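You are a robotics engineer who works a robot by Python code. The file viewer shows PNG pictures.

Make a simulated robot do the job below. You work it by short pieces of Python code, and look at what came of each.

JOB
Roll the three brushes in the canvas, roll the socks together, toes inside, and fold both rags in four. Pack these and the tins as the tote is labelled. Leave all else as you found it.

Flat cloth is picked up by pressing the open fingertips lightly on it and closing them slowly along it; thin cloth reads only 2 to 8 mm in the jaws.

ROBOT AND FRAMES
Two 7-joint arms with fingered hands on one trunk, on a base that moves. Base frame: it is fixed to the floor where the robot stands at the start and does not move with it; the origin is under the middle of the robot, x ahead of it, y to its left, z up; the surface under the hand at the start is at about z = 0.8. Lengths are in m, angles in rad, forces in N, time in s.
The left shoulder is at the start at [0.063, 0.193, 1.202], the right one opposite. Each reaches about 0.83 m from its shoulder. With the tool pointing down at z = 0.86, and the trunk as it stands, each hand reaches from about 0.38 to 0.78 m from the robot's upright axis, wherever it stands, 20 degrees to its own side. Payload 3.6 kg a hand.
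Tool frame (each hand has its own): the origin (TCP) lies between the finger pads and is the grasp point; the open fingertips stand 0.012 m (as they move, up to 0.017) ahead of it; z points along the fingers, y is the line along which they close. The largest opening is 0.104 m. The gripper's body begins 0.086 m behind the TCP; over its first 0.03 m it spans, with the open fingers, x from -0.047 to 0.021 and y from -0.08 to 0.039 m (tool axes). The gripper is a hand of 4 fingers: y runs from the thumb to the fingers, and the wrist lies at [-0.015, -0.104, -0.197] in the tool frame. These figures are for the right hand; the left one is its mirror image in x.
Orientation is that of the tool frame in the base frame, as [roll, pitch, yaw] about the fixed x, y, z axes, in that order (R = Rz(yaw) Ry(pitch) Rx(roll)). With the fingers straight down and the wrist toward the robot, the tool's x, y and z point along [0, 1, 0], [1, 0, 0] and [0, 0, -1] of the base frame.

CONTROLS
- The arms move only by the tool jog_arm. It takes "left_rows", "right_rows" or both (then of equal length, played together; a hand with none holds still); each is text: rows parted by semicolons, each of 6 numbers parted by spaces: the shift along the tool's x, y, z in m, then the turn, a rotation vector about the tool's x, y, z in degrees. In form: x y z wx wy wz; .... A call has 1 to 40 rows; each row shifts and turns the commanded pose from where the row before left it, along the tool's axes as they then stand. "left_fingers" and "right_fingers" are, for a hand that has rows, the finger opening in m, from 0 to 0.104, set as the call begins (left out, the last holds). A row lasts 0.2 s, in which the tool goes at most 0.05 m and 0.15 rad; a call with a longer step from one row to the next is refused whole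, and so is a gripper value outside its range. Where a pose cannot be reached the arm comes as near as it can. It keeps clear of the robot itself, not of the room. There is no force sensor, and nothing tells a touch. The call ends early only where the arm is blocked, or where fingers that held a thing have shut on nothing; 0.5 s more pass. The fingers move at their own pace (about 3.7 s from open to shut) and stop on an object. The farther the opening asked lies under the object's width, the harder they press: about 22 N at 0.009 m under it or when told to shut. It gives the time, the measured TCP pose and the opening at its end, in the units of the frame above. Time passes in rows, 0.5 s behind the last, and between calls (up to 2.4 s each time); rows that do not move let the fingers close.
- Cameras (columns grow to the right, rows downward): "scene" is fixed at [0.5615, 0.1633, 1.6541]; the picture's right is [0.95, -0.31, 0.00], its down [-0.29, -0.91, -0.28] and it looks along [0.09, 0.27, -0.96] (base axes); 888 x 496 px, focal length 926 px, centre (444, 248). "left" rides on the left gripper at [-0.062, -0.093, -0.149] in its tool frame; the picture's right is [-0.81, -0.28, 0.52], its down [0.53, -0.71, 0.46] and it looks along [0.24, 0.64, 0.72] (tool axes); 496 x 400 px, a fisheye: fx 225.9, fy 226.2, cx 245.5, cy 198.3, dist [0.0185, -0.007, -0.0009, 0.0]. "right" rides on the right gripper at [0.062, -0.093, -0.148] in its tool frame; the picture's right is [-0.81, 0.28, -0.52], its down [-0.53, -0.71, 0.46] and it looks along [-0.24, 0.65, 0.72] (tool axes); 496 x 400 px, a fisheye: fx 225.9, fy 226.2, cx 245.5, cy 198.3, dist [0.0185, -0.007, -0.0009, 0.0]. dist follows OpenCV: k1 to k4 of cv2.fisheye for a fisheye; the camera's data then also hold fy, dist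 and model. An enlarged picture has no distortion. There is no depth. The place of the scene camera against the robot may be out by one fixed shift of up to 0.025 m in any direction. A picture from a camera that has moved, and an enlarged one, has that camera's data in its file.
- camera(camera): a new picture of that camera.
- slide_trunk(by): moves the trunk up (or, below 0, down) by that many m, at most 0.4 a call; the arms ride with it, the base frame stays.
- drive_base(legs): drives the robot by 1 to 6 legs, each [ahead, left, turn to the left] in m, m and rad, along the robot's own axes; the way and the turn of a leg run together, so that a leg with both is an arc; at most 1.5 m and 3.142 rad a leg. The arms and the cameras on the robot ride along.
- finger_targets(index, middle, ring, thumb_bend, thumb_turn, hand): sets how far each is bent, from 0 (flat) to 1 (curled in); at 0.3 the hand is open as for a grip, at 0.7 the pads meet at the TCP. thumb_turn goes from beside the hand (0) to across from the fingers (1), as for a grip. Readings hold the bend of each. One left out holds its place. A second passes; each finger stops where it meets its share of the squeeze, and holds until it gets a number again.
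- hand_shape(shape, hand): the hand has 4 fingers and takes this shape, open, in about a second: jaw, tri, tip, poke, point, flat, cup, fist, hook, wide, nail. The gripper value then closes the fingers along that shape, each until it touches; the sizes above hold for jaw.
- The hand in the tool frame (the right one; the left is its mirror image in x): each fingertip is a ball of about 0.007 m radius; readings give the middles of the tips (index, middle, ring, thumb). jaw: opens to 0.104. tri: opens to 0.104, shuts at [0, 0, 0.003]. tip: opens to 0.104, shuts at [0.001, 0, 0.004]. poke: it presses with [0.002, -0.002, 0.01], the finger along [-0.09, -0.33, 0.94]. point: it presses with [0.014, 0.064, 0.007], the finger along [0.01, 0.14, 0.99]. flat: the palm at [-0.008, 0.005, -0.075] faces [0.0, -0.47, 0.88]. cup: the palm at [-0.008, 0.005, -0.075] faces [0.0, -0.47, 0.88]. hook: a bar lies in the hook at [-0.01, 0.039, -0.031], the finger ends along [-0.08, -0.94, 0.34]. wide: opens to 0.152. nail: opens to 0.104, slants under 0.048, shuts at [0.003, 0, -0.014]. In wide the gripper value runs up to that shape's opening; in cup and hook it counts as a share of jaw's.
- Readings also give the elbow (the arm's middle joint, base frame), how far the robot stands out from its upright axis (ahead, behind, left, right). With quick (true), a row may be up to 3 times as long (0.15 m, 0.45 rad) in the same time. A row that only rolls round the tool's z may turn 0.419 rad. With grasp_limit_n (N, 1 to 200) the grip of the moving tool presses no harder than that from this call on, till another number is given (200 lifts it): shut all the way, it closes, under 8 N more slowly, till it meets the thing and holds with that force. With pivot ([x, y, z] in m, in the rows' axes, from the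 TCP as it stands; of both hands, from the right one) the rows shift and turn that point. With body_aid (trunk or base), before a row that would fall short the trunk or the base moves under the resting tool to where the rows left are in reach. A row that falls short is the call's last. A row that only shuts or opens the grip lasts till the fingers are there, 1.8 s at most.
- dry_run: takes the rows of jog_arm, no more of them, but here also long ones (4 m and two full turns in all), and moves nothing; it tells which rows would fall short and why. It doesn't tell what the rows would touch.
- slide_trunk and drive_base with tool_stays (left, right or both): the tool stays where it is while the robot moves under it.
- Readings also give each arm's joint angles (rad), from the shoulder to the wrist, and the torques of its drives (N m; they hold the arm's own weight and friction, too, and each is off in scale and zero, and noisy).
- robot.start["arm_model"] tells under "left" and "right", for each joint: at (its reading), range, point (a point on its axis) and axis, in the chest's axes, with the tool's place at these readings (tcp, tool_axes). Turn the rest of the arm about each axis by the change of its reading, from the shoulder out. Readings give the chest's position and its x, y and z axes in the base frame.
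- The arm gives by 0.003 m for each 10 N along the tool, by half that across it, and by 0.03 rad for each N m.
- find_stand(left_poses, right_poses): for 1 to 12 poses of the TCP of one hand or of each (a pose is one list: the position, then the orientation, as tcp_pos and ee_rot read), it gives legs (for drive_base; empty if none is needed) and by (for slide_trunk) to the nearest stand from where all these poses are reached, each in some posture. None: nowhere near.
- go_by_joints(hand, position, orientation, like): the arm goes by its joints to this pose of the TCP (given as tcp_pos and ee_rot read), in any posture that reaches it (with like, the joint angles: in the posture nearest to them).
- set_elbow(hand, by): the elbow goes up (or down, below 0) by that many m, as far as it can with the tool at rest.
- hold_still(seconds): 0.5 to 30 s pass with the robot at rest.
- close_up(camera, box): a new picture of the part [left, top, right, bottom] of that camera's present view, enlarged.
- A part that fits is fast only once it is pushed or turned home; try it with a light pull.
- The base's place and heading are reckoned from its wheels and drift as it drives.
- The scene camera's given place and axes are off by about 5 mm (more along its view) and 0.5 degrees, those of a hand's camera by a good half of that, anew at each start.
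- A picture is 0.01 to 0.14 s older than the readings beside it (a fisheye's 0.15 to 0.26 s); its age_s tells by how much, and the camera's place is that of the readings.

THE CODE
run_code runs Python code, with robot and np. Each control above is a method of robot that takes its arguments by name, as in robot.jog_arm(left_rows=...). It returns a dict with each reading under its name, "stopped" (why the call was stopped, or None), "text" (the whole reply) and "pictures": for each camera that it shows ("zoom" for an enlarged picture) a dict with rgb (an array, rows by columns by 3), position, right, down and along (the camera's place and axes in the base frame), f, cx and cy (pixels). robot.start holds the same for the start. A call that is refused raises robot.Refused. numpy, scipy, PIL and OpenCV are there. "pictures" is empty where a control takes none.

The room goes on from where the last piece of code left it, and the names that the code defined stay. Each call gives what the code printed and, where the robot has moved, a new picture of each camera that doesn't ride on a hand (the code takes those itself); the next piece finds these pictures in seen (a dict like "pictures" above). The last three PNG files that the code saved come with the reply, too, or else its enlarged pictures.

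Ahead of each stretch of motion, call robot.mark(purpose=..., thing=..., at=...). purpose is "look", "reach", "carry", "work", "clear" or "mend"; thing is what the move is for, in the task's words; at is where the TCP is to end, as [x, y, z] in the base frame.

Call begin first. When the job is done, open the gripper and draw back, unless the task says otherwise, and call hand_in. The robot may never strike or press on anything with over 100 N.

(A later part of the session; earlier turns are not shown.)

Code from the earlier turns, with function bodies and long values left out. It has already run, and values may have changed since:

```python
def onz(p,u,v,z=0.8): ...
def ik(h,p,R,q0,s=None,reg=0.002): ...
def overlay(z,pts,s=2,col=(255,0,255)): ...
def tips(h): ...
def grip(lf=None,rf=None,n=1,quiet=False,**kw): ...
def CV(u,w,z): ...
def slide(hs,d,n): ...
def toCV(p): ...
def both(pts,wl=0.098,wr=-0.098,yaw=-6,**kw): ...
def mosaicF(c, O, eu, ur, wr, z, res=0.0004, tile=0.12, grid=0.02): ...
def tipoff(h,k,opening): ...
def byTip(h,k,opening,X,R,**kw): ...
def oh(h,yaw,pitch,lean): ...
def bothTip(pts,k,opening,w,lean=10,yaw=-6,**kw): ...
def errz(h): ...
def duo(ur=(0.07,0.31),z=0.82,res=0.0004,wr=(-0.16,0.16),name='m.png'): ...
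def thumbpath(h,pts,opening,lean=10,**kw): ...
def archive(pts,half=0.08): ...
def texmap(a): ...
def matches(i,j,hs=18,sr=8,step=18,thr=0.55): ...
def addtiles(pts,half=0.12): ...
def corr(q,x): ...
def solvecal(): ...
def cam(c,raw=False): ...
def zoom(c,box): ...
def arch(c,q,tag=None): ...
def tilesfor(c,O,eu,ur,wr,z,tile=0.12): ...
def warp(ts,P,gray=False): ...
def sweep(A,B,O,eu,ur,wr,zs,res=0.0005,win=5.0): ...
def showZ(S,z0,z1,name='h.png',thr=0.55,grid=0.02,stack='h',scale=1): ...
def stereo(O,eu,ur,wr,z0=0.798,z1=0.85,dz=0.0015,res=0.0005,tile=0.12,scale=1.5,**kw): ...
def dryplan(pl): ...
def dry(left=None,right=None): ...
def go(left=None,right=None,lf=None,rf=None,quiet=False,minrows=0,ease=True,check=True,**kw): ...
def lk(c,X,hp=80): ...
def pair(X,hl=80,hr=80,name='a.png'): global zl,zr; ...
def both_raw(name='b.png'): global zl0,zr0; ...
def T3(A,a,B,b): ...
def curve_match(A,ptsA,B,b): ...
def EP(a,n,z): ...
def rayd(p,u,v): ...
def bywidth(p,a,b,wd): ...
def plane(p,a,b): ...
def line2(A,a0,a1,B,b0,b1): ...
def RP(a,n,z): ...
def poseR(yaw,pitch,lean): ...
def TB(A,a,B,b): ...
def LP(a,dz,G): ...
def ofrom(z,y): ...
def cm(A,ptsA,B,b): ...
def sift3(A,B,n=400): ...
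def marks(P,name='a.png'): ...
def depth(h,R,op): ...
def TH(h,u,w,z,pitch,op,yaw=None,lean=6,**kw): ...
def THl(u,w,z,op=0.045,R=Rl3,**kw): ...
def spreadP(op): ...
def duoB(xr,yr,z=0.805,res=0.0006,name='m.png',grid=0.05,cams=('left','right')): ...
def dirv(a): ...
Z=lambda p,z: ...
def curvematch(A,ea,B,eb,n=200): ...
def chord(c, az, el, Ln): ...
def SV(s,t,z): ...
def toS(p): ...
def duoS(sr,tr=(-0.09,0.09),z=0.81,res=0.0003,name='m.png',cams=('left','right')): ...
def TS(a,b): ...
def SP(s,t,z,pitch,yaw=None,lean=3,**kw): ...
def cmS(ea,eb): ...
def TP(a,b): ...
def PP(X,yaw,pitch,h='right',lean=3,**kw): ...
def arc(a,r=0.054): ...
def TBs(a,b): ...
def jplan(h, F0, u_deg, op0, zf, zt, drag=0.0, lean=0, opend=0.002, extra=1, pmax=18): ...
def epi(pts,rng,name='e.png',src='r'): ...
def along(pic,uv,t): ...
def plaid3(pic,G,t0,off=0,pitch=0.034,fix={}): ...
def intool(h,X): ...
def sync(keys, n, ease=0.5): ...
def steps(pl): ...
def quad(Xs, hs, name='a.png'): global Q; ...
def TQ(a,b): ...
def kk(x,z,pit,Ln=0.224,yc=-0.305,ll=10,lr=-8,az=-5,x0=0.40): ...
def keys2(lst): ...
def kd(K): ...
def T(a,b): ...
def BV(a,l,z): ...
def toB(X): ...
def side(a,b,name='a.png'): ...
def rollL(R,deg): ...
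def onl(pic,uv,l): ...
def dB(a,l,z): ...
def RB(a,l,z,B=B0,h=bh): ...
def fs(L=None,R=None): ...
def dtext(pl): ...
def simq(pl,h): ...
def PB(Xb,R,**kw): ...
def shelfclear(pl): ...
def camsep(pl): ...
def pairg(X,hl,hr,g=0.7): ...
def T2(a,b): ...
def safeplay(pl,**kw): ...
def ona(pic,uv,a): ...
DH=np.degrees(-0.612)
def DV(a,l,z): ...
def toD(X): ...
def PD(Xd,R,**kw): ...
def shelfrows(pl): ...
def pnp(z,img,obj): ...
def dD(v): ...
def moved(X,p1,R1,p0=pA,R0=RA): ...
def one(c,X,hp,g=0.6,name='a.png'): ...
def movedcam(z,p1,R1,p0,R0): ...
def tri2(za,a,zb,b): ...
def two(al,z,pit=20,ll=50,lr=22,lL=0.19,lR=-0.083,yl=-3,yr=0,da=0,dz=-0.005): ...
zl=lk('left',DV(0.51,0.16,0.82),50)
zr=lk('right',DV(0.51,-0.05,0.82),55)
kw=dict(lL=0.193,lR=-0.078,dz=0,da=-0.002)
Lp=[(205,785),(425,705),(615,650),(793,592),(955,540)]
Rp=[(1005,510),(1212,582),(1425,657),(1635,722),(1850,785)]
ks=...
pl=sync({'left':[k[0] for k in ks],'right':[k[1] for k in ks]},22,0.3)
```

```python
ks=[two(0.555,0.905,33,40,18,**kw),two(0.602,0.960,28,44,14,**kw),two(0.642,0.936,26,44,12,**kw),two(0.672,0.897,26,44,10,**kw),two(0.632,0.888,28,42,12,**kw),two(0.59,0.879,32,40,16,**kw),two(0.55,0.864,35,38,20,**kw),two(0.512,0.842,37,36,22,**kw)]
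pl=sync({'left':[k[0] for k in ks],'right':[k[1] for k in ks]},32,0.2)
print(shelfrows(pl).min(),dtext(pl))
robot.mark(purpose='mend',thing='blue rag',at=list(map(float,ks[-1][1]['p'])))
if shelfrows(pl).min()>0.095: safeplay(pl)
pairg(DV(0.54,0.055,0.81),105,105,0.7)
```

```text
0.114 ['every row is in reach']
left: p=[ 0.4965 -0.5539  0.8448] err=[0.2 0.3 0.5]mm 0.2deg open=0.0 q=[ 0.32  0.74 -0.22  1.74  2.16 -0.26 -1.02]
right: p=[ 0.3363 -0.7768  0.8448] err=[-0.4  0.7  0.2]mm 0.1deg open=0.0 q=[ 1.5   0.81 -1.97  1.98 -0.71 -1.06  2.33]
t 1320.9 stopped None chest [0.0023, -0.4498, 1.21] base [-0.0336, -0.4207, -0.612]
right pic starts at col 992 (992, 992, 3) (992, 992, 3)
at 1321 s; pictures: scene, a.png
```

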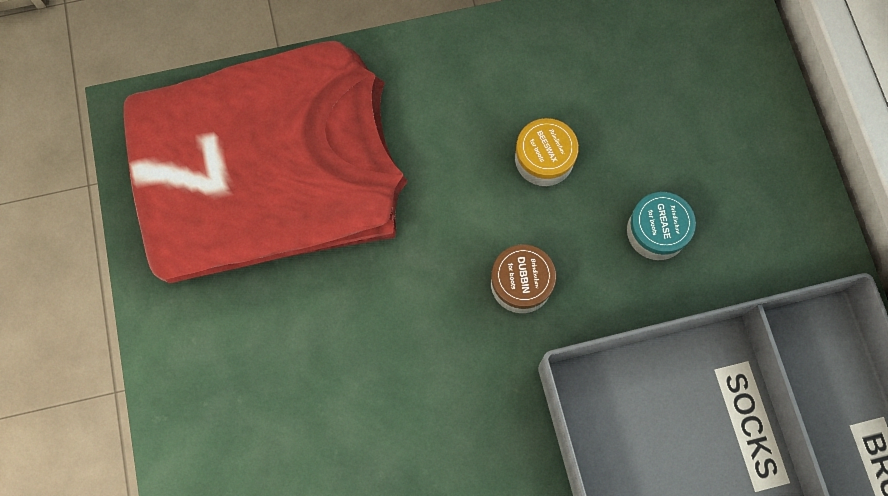

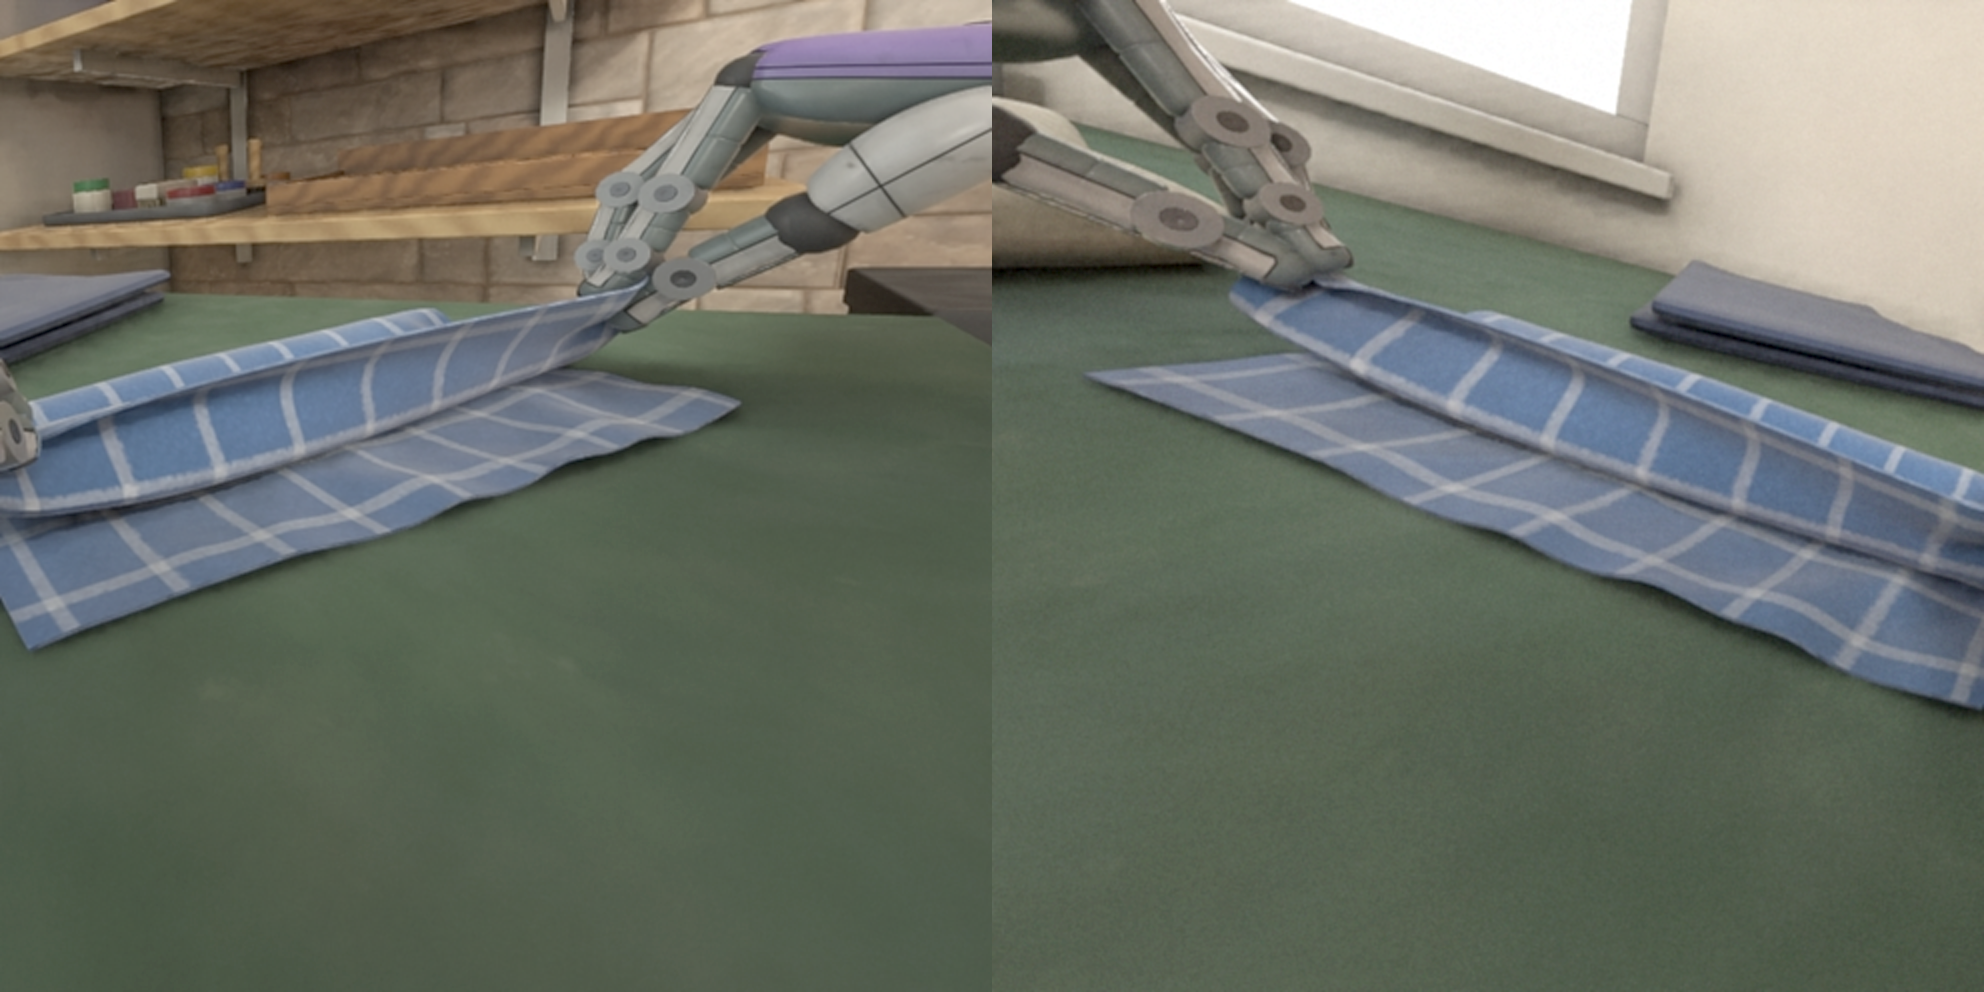

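```python
robot.mark(purpose='clear',thing='blue rag',at=list(map(float,DV(0.455,-0.10,0.85))))
k1=two(0.502,0.834,37,36,22,lL=0.190,lR=-0.075,dz=0,da=-0.002)
k2=two(0.485,0.832,37,36,22,lL=0.195,lR=-0.080,dz=0,da=-0.002)
k3=two(0.458,0.838,35,34,22,lL=0.212,lR=-0.098,dz=0,da=-0.002)
pl=sync({'left':[k1[0],k2[0],k3[0]],'right':[k1[1],k2[1],k3[1]]},9,0.3)
print(dtext(pl))
safeplay(pl,lf=0.03,rf=0.03)
pairg(DV(0.54,0.055,0.81),105,105,0.7)
```

```text
['every row is in reach']
left: p=[ 0.4625 -0.5076  0.8406] err=[-0.5  0.1  0.2]mm 0.3deg open=0.0302 q=[ 0.09  0.79 -0.09  1.88  2.2  -0.23 -1.06]
right: p=[ 0.281  -0.7624  0.8406] err=[-0.1  0.5 -0.1]mm 0.3deg open=0.0311 q=[ 1.45  0.92 -2.02  2.13 -0.79 -1.12  2.32]
t 1323.2 stopped None chest [0.0025, -0.4499, 1.2098] base [-0.0336, -0.4207, -0.612]
right pic starts at col 992 (992, 992, 3) (992, 992, 3)
at 1323 s; pictures: scene, a.png
```

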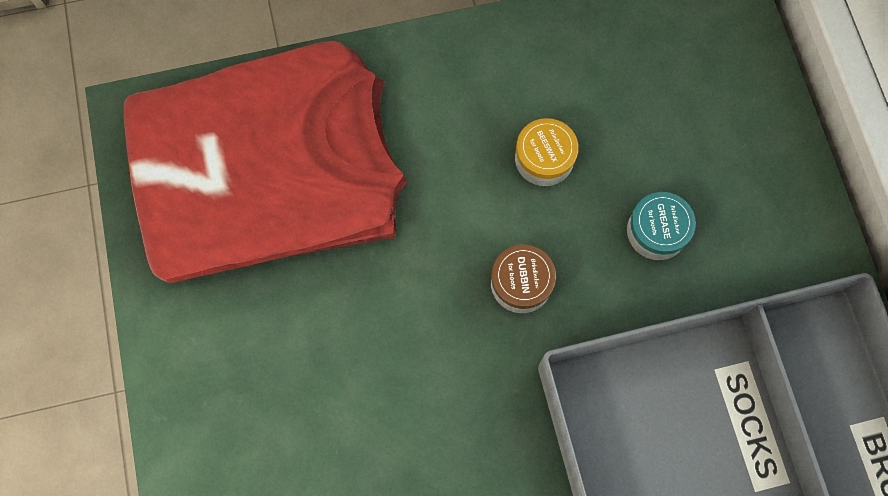

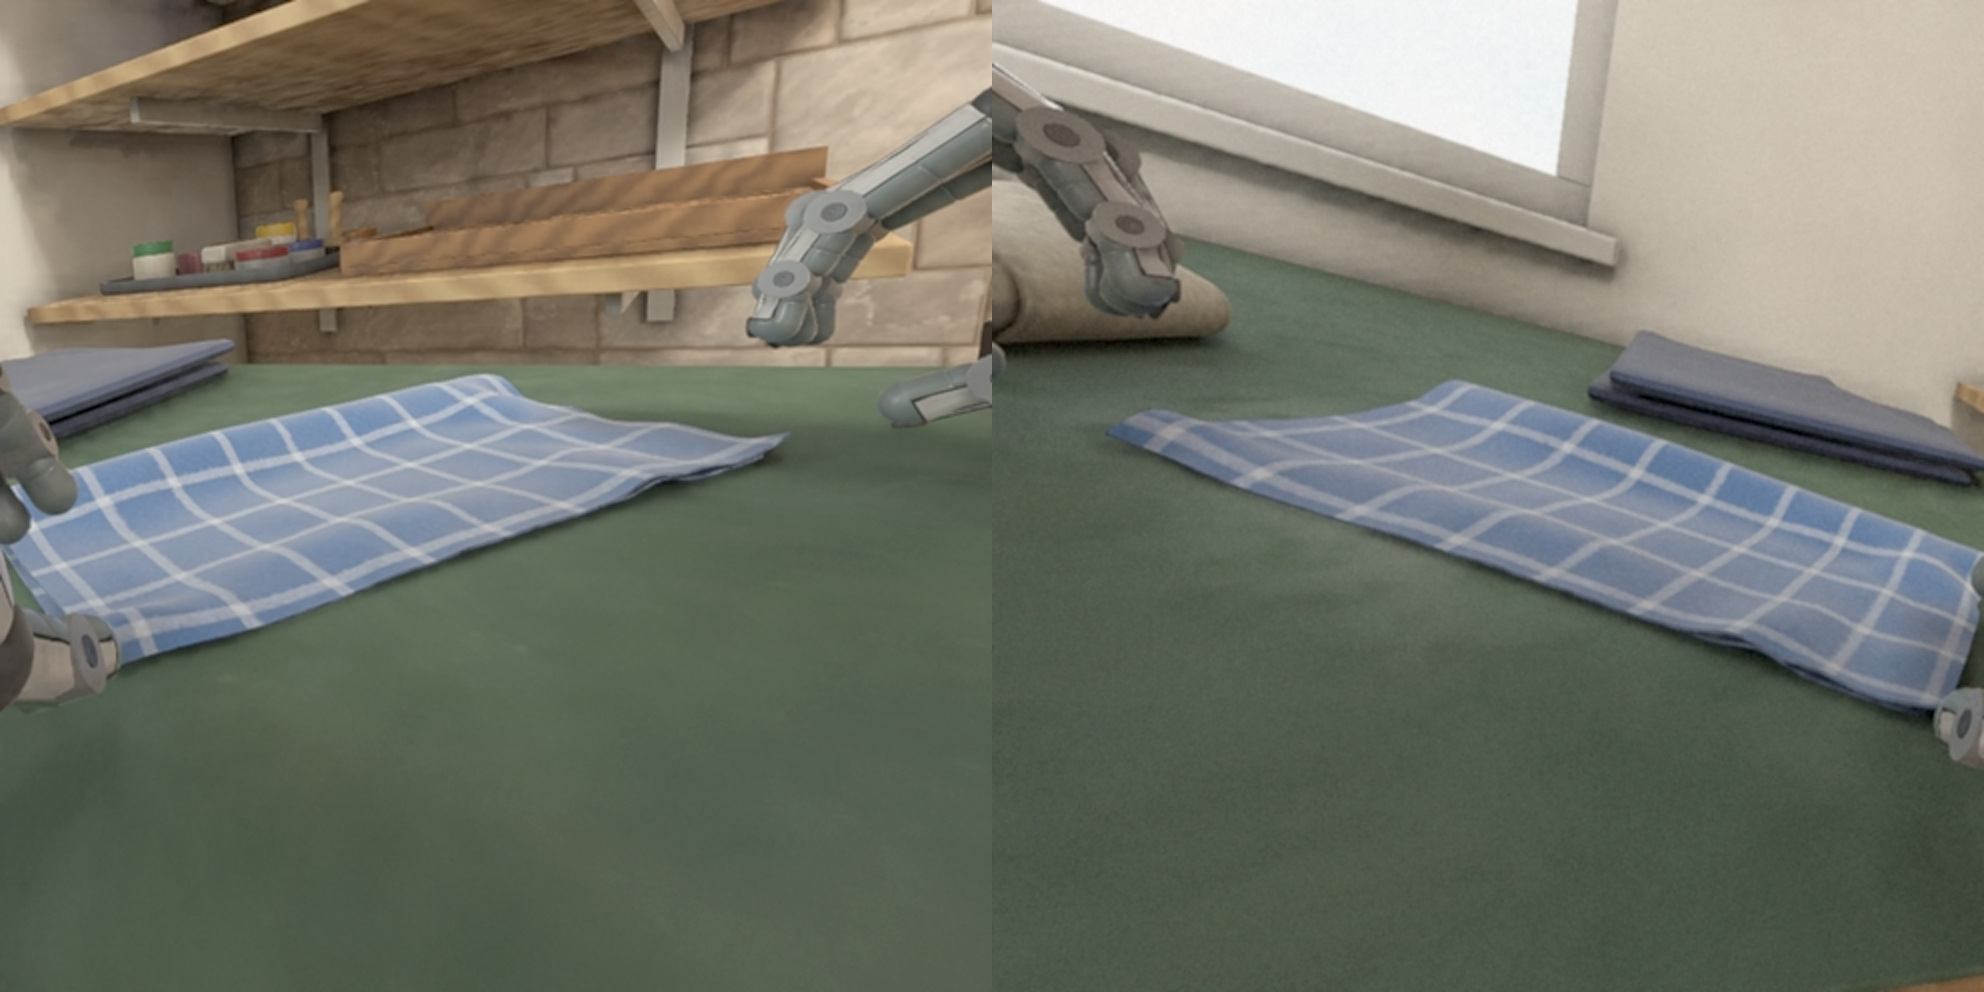

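```python
print('crease R',toD(onz(zl,497/2,375/2,0.822)),'crease L',toD(onz(zr,(1452-992)/2,380/2,0.822)))
for nm,a,b in (('hemR',(790,433),(1945,712)),):
    print(nm,toD(TBs(a,b)[0]))
RL=oh('left',DH,8,0)
L=[PD((0.49,0.19,0.885),oh('left',DH-3,28,26)),PD((0.56,0.06,0.90),oh('left',DH-2,16,12)),PD((0.605,-0.065,0.865),RL)]
R=[PD((0.44,-0.14,0.87),oh('right',DH,33,24)),PD((0.42,-0.19,0.895),oh('right',DH,28,28)),PD((0.41,-0.21,0.905),oh('right',DH,25,30))]
pl=sync({'left':L,'right':R},16)
print(dtext(pl),shelfrows(pl).min(),camsep(pl)); steps(pl); print(simq(pl,'left')[::3].round(2)); print(simq(pl,'right')[-1].round(2))
```

```text
crease R [ 0.5831 -0.0752  0.822 ] crease L [0.578  0.1944 0.822 ]
hemR [ 0.4677 -0.093   0.8087]
['every row is in reach'] 0.191 0.25715388650777
left max step 0.0427 max rot 0.078
right max step 0.0162 max rot 0.027
dist [0.319 0.324 0.329 0.333 0.336 0.337 0.332 0.319 0.304 0.29  0.279 0.27  0.262 0.256 0.251 0.248]
[[ 0.1   0.86 -0.14  1.91  2.2  -0.16 -1.01  0.    0.  ]
 [ 0.35  1.18 -0.52  2.03  2.39  0.18 -0.96  0.01  0.  ]
 [ 1.44  1.24 -1.62  2.13  2.85  0.56 -1.14  0.06  0.  ]
 [ 2.25  0.58 -2.56  1.97  2.85  0.81 -0.46 12.36  0.2 ]
 [ 2.21  0.32 -2.56  1.69  2.85  0.61 -0.28 22.13  0.41]
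 [ 2.15  0.14 -2.56  1.4   2.85  0.35 -0.15 26.08  0.52]]
[ 1.64  1.53 -2.02  2.33 -0.84 -0.5   2.53  0.    0.  ]
at 1323 s; pictures: scene
```

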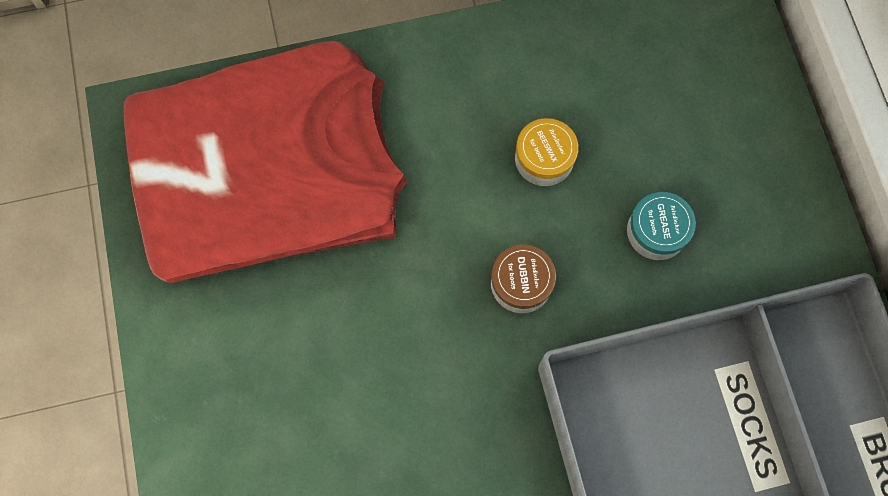

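```python
res=[]
for yaw in (-25,-10,0,15):
  for pit in (15,30,42):
    for lean in (0,15,30):
      for z in (0.89,0.95):
        L=[PD((0.50,0.20,z-0.02),oh('left',DH+yaw,pit,lean)),PD((0.56,0.08,z),oh('left',DH+yaw/2,(pit+8)/2,lean/3)),PD((0.60,-0.065,0.865),RL)]
        pl=sync({'left':L},14)
        Q=simq(pl,'left')
        res.append((Q[:,5].max(),Q[:,7].max(),yaw,pit,lean,z,Q[-1,:7].round(2).tolist(),np.abs(np.diff(Q[:,:7],axis=0)).max()))
res.sort(key=lambda r:r[0])
for r in res[:8]: print(np.round(r[:6],2),r[6],round(r[7],2))
```

```text
[ -0.3    0.04 -25.    42.    30.     0.89] [0.99, -0.21, -0.55, 1.42, -0.31, -1.34, 0.59] 0.95
[ -0.27   0.02 -25.    42.    30.     0.95] [1.08, -0.09, -0.72, 1.42, -0.17, -1.38, 0.74] 1.05
[ -0.27   0.02 -25.    30.    30.     0.89] [1.11, -0.06, -0.76, 1.42, -0.13, -1.38, 0.79] 0.86
[ -0.25   0.06 -25.    42.    15.     0.89] [0.94, -0.31, -0.42, 1.42, -0.42, -1.29, 0.46] 0.77
[ -0.23   0.03 -25.    30.    30.     0.95] [1.21, 0.03, -0.93, 1.42, 0.0, -1.39, 0.94] 0.75
[ -0.21   0.01 -25.    15.    30.     0.89] [1.27, 0.07, -1.03, 1.42, 0.08, -1.39, 1.02] 0.52
[ -0.16   0.01 -25.    15.    30.     0.95] [1.36, 0.11, -1.15, 1.42, 0.17, -1.38, 1.12] 0.44
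[ -0.16   0.02 -25.    42.    15.     0.95] [1.02, -0.17, -0.6, 1.42, -0.27, -1.35, 0.63] 1.0
at 1323 s; pictures: none, as the robot has not moved
```

```python
L=[PD((0.50,0.20,0.875),oh('left',DH-25,20,30)),PD((0.56,0.08,0.895),oh('left',DH-13,13,10)),PD((0.595,-0.06,0.868),RL)]
pl=sync({'left':L,'right':R},18)
print(dtext(pl),shelfrows(pl).min(),camsep(pl))
robot.mark(purpose='reach',thing='blue rag',at=list(map(float,DV(0.605,-0.074,0.812))))
safeplay(pl,lf=0.05,rf=0.05)
pairg(DV(0.59,-0.07,0.81),55,50,0.7)
```

```text
['every row is in reach'] 0.191 0.25012907750221836
left: p=[ 0.4182 -0.8107  0.8698] err=[-0.3  0.7 -1.7]mm 0.3deg open=0.0485 q=[ 1.35  0.14 -1.16  1.47  0.17 -1.4   1.12]
right: p=[ 0.1787 -0.8291  0.9073] err=[-0.6 -0.3 -0.4]mm 0.2deg open=0.0487 q=[ 1.63  1.54 -2.    2.33 -0.84 -0.49  2.52]
t 1328.0 stopped None chest [0.0025, -0.45, 1.2095] base [-0.0336, -0.4207, -0.612]
right pic starts at col 992 (992, 992, 3) (992, 992, 3)
at 1328 s; pictures: scene, a.png
```

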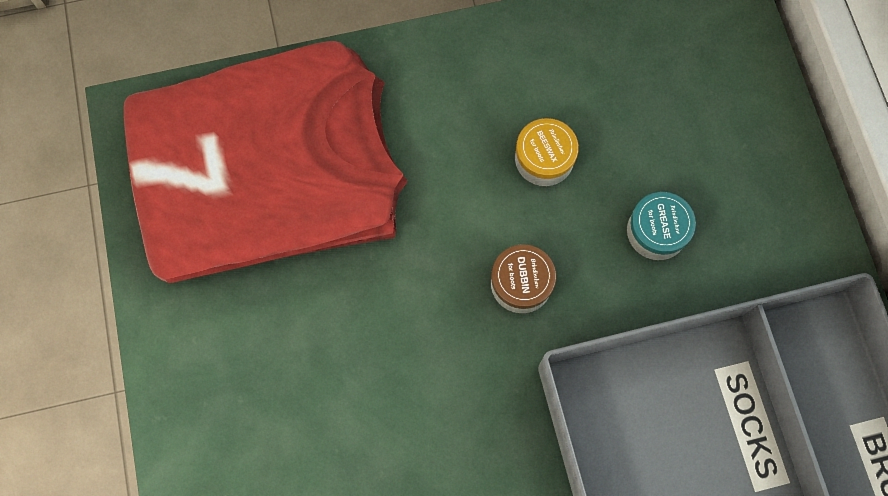

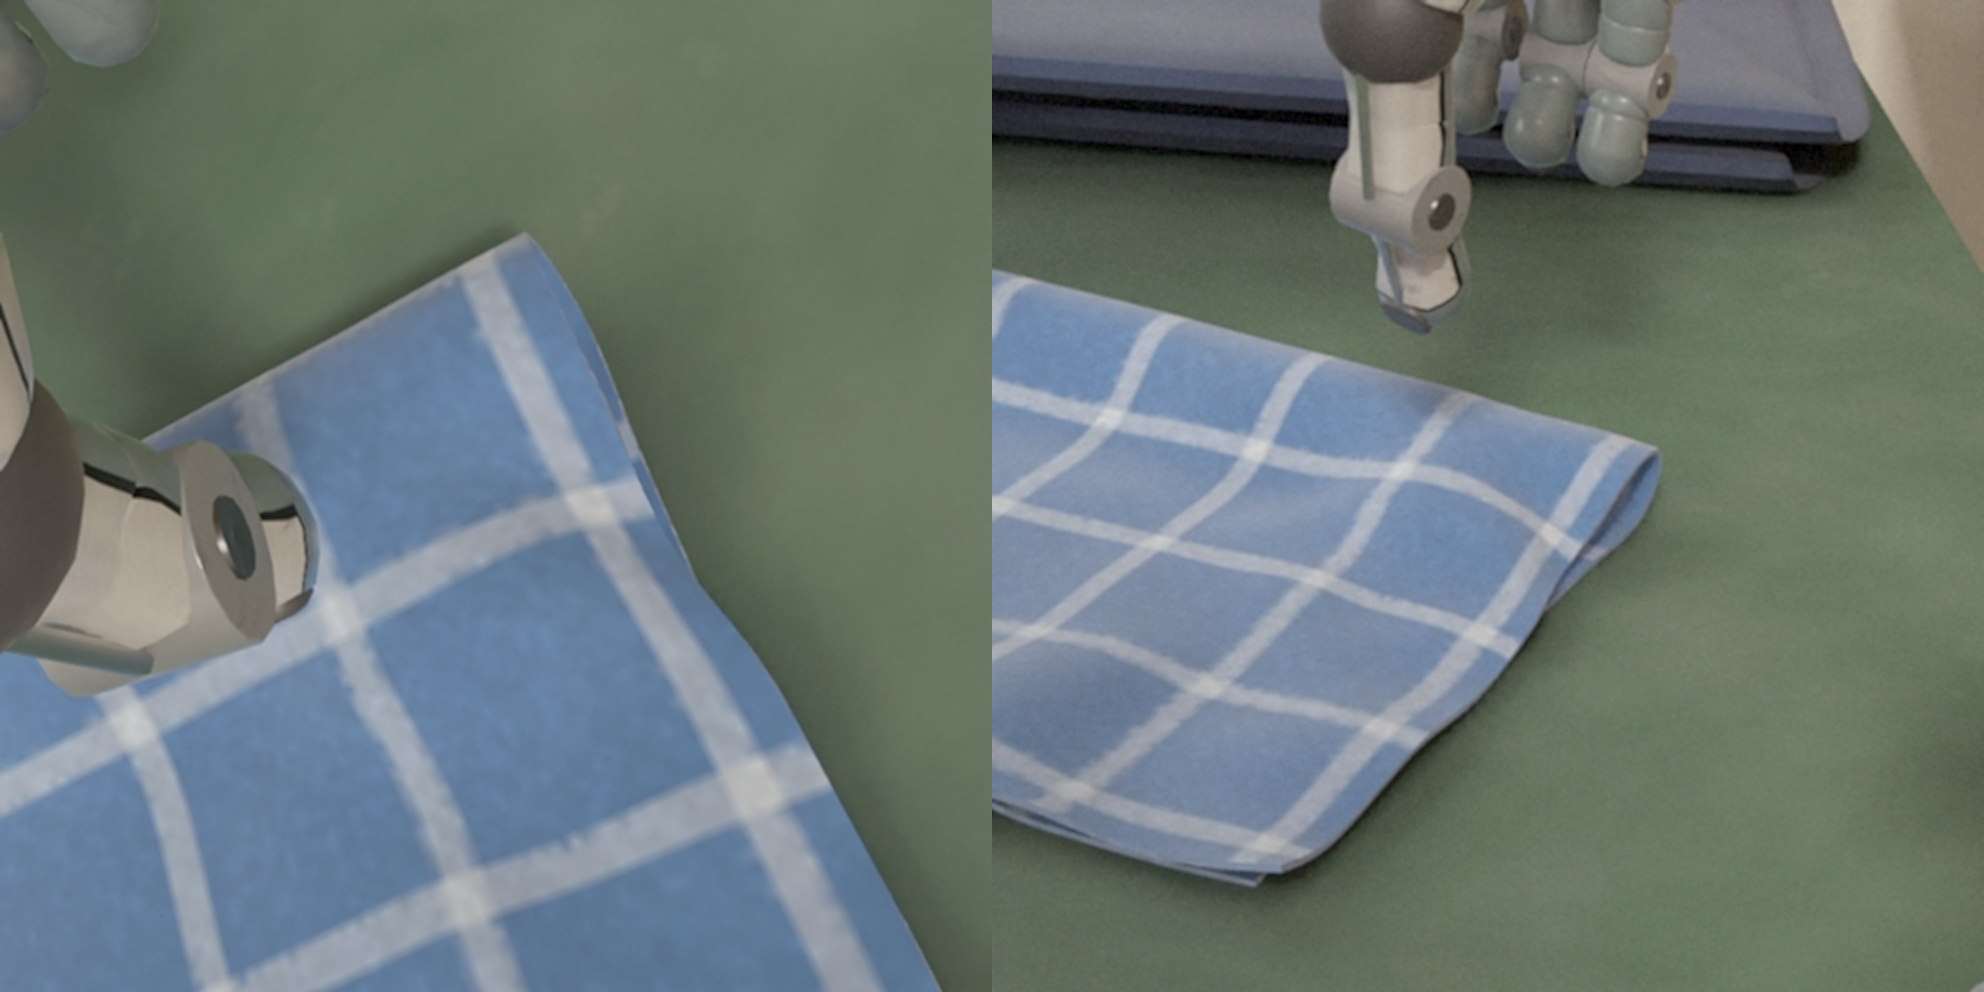

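```python
for nm,a,b in (('end',(527,234),(1660,455)),('s6',(592,505),(1558,537)),('s7',(752,785),(1478,632)),('s6b',(335,612),(1403,467)),('top',(478,268),(1612,442)),('edge6',(645,497),(1580,555))):
    X,e=TBs(a,b); print(nm,toD(X),np.round(e,4))
print([toD(t).tolist() for t in tips('left')])
```

```text
end [ 0.6073 -0.0904  0.815 ] [0. 0.]
s6 [ 0.5747 -0.083   0.8094] [0.0007 0.0007]
s7 [ 0.5415 -0.0849  0.8066] [0.0002 0.0002]
s6b [ 0.5738 -0.0501  0.8163] [0.0002 0.0002]
top [ 0.6044 -0.0821  0.8171] [0.0013 0.0013]
edge6 [ 0.5736 -0.0887  0.8075] [0.0005 0.0005]
[[0.6256, -0.0652, 0.8702], [0.6258, -0.0486, 0.8704], [0.6254, -0.0322, 0.8748], [0.5617, -0.0592, 0.8617]]
at 1328 s; pictures: none, as the robot has not moved
```

```python
Rp=oh('left',DH,-2,0)
w1=PD((0.607,-0.073,0.832),Rp); w2=PD((0.6085,-0.075,0.8105),Rp)
pl=sync({'left':[w1,w2]},7)
print(dtext(pl))
robot.mark(purpose='reach',thing='blue rag',at=list(map(float,w2['p'])))
safeplay(pl,lf=0.034)
print([toD(t).tolist() for t in tips('left')])
pairg(DV(0.60,-0.07,0.81),45,35,0.7)
```

```text
['every row is in reach']
left: p=[ 0.421  -0.8316  0.8137] err=[-0.5  0.1 -0.3]mm 0.2deg open=0.034 q=[ 1.37 -0.01 -1.12  1.09  0.29 -1.25  1.  ]
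right: p=[ 0.1787 -0.829   0.9073] err=[-0.6 -0.2 -0.4]mm 0.2deg open=0.0487 q=[ 1.63  1.54 -2.    2.33 -0.84 -0.5   2.52]
t 1329.6 stopped None chest [0.0024, -0.4499, 1.2095] base [-0.0336, -0.4207, -0.612]
[[0.632, -0.0816, 0.8086], [0.6324, -0.064, 0.8097], [0.6331, -0.0486, 0.8138], [0.5828, -0.0752, 0.8109]]
right pic starts at col 992 (992, 992, 3) (992, 992, 3)
at 1330 s; pictures: scene, a.png
```

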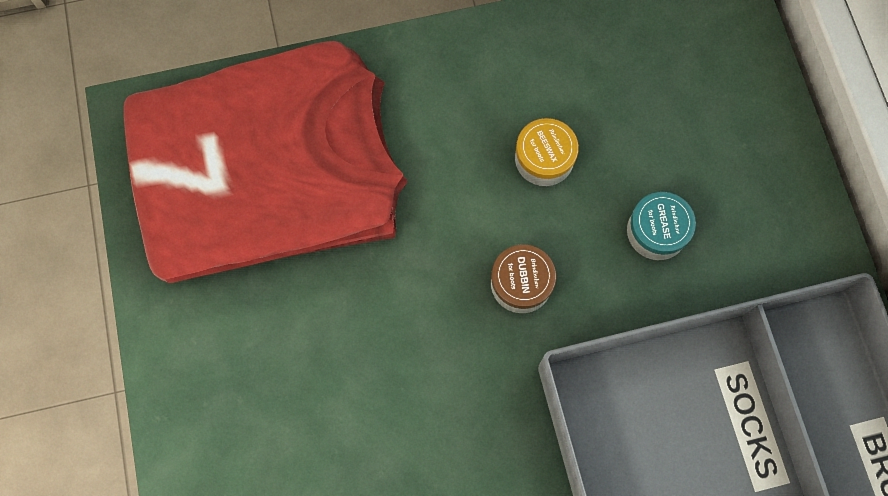

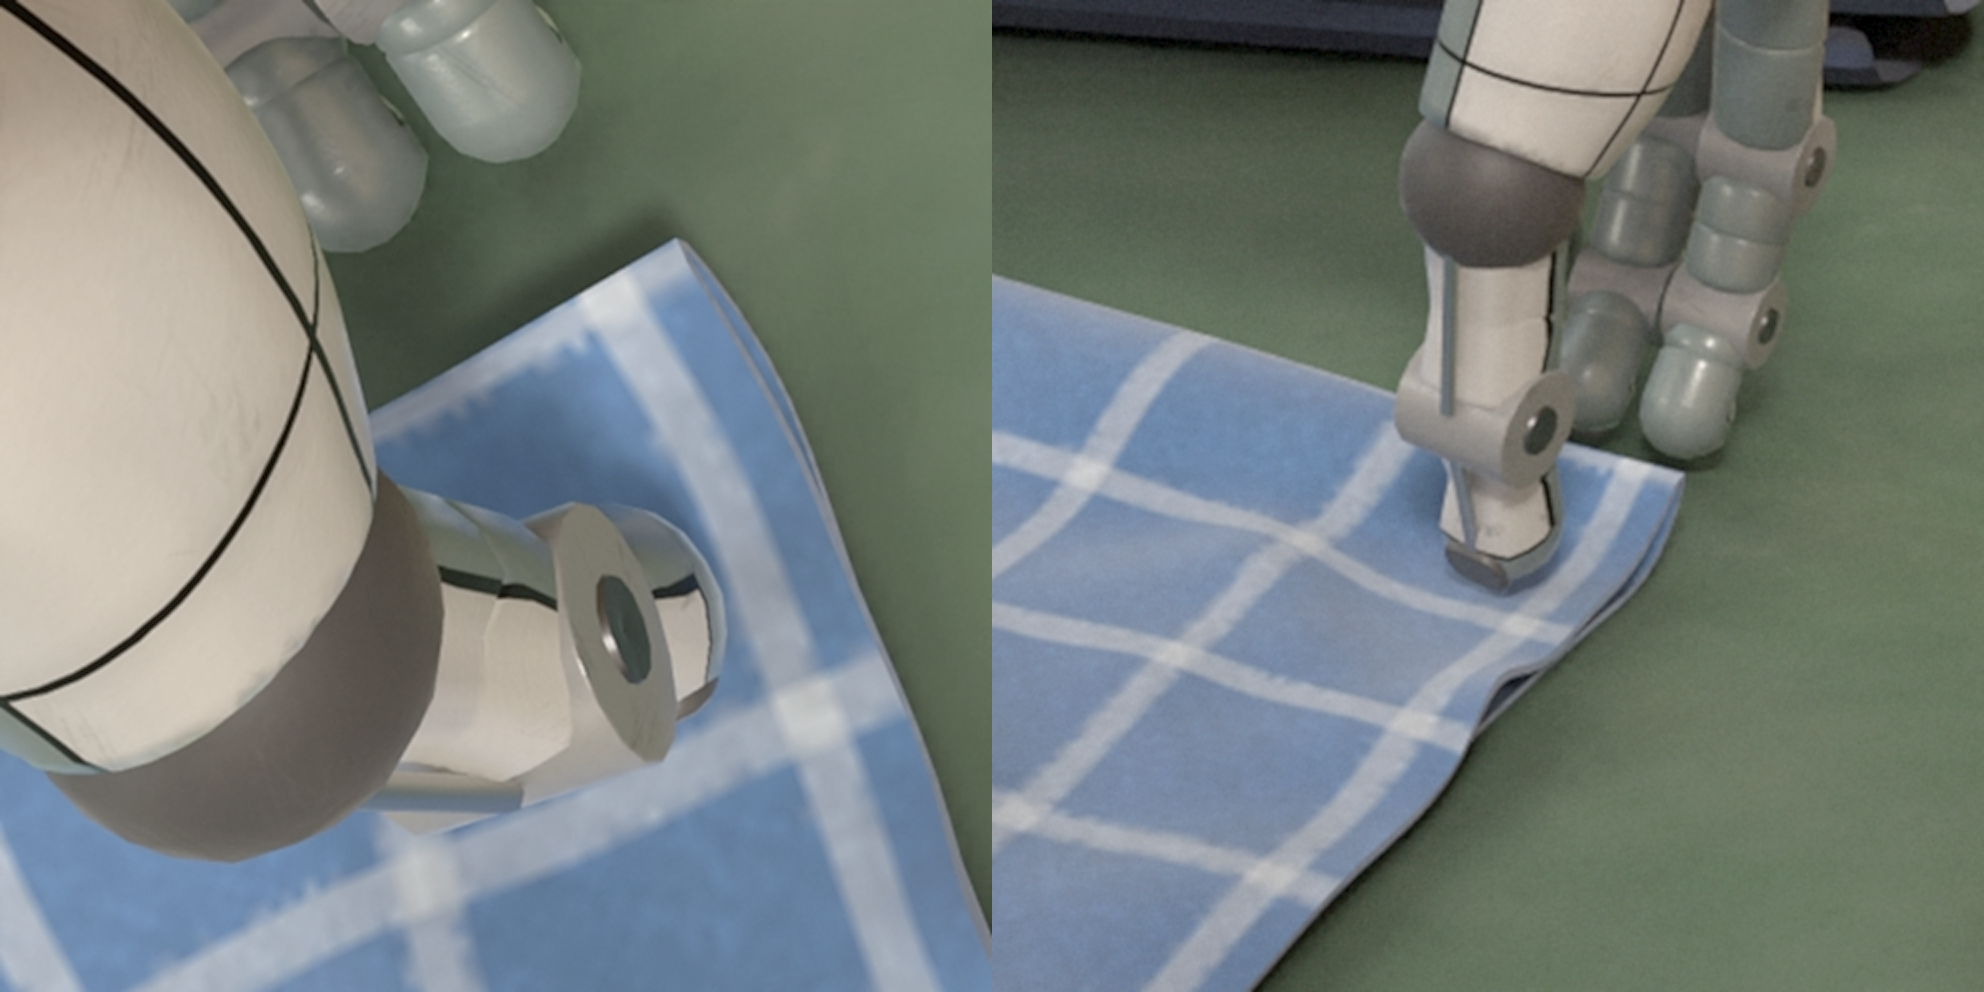

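```python
pl=sync({'left':[PD((0.597,-0.075,0.8108),Rp)]},7,0.0)
pl['left']+= [pl['left'][-1]]*2
safeplay(pl,lf=0.0,grasp_limit_n=15)
print([toD(t).tolist() for t in tips('left')])
pairg(DV(0.60,-0.07,0.81),45,35,0.7)
```

```text
left: p=[ 0.4126 -0.8254  0.8151] err=[ 0.5 -0.3  0.8]mm 0.2deg open=0.0 q=[ 1.35  0.01 -1.12  1.16  0.28 -1.29  1.02]
right: p=[ 0.1786 -0.8291  0.9072] err=[-0.7 -0.3 -0.5]mm 0.2deg open=0.0487 q=[ 1.63  1.54 -2.    2.33 -0.84 -0.5   2.52]
t 1331.7 stopped None chest [0.0024, -0.4499, 1.2095] base [-0.0336, -0.4207, -0.612]
[[0.6008, -0.0797, 0.8105], [0.5986, -0.064, 0.8121], [0.5979, -0.0479, 0.8148], [0.5881, -0.0732, 0.8117]]
right pic starts at col 992 (992, 992, 3) (992, 992, 3)
at 1332 s; pictures: scene, a.png
```

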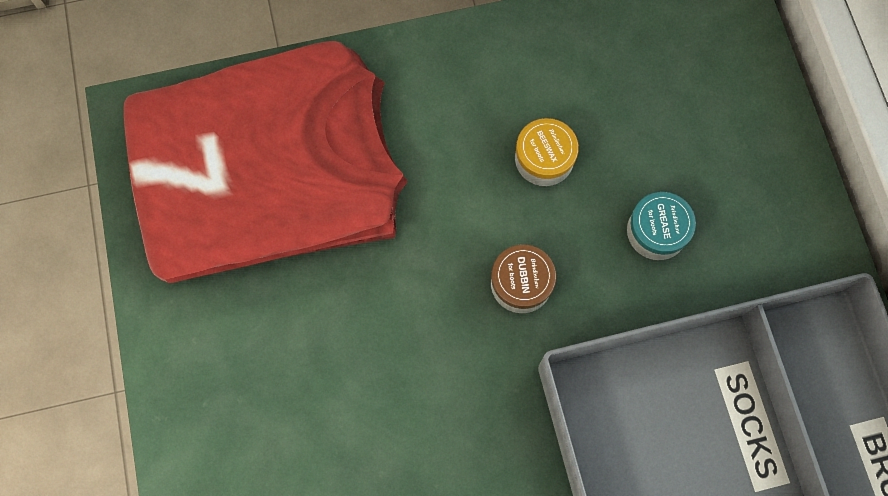

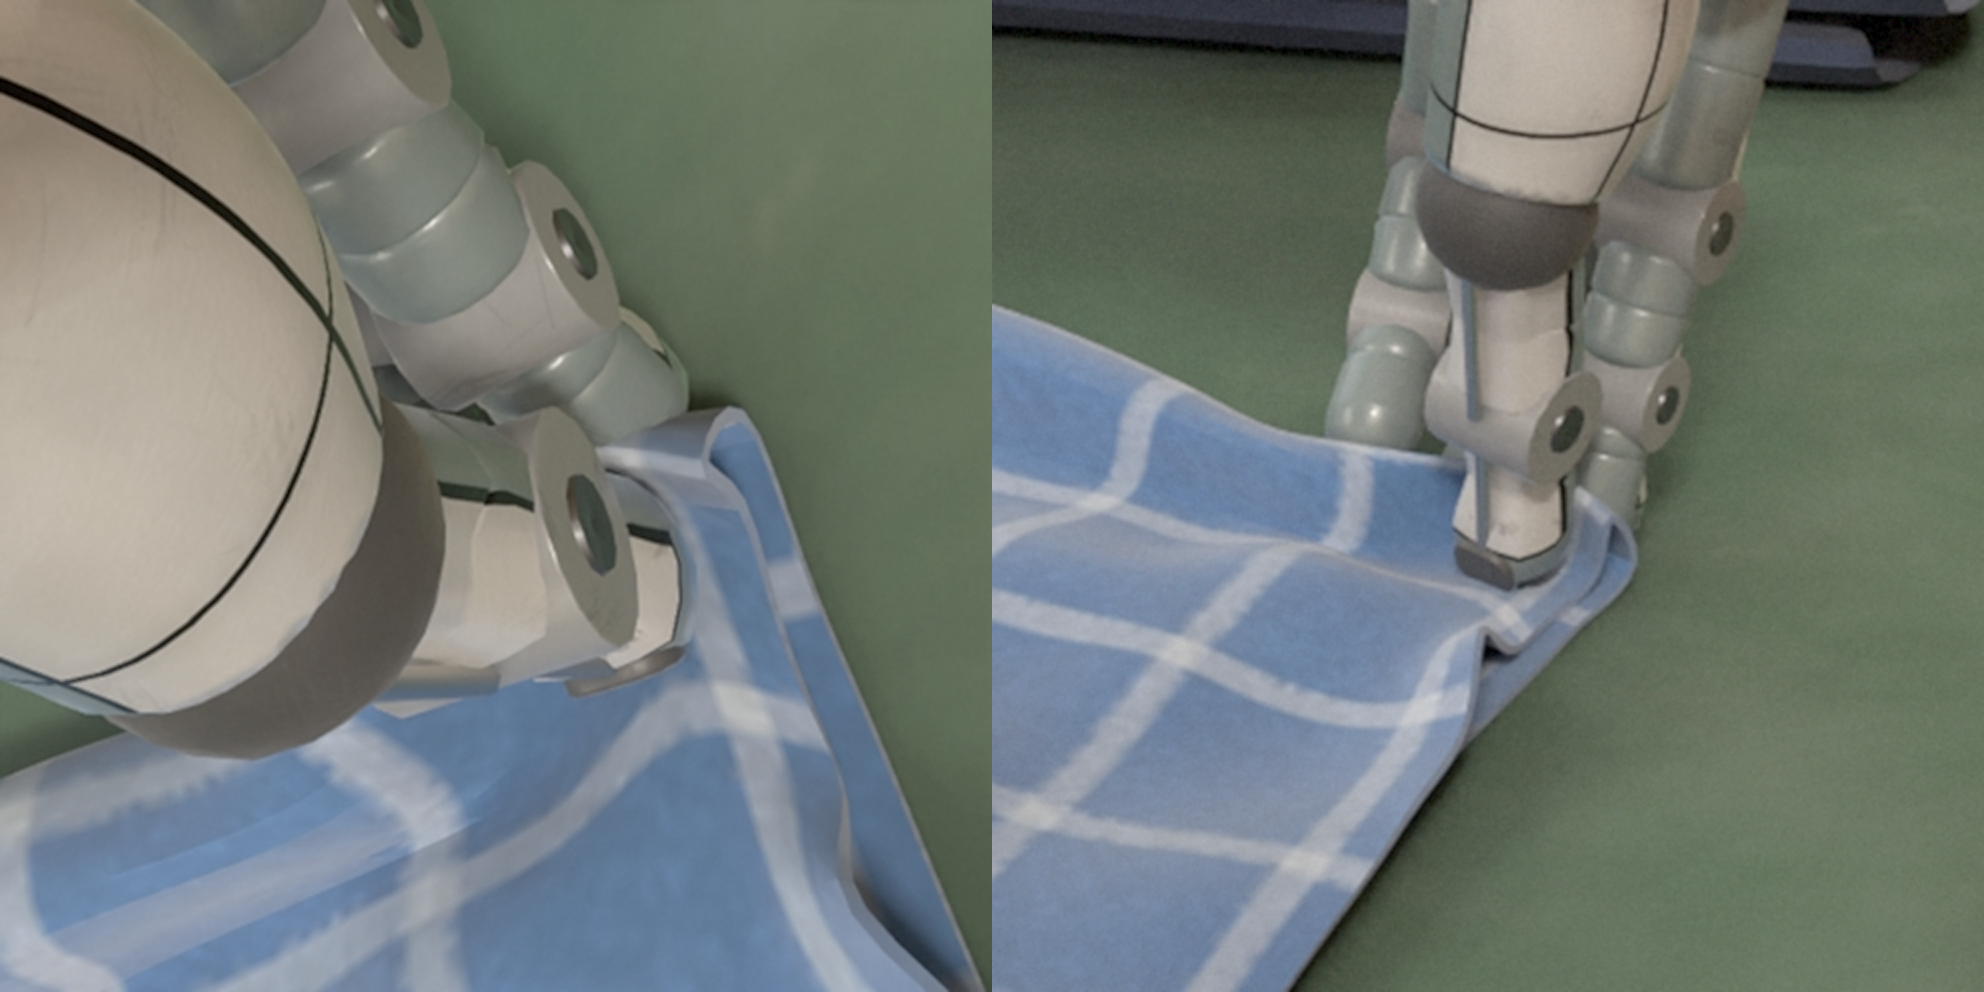

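```python
L=[PD((0.585,-0.065,0.87),oh('left',DH,6,8)),PD((0.555,-0.01,0.97),oh('left',DH,14,26)),PD((0.53,0.06,1.05),oh('left',DH,18,42))]
R=[PD((0.41,-0.21,0.905),oh('right',DH,25,30)),PD((0.43,-0.16,0.915),oh('right',DH+3,18,48)),PD((0.45,-0.11,0.92),oh('right',DH+5,12,62))]
pl=sync({'left':L,'right':R},20)
print(dtext(pl),shelfrows(pl).min(),camsep(pl)); print(simq(pl,'left')[::4].round(2))
robot.mark(purpose='work',thing='blue rag',at=list(map(float,L[-1]['p'])))
if shelfrows(pl).min()>0.095: safeplay(pl)
pairg(DV(0.52,0.04,0.92),90,90,0.6)
```

```text
['every row is in reach'] 0.149 0.25346846833257414
[[ 1.34  0.03 -1.12  1.19  0.27 -1.29  1.04  0.    0.  ]
 [ 1.31  0.11 -1.1   1.38  0.24 -1.31  1.09  0.    0.  ]
 [ 1.26  0.27 -1.02  1.69  0.25 -1.31  1.14  0.    0.  ]
 [ 1.17  0.52 -0.84  2.03  0.4  -1.2   1.18  0.    0.  ]
 [ 1.11  0.72 -0.68  2.16  0.61 -1.03  1.18  0.    0.  ]]
left: p=[ 0.4357 -0.6743  1.0523] err=[ 0.3 -0.6 -0.2]mm 0.3deg open=0.0 q=[ 1.08  0.84 -0.62  2.19  0.74 -0.89  1.18]
right: p=[ 0.2692 -0.7721  0.9209] err=[-0.5 -0.3 -0.7]mm 0.2deg open=0.0487 q=[ 0.68  1.11 -0.74  1.98 -0.81  0.2   2.82]
t 1336.8 stopped None chest [0.0025, -0.45, 1.2093] base [-0.0336, -0.4206, -0.612]
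right pic starts at col 992 (992, 992, 3) (992, 992, 3)
at 1338 s; pictures: scene, a.png
```

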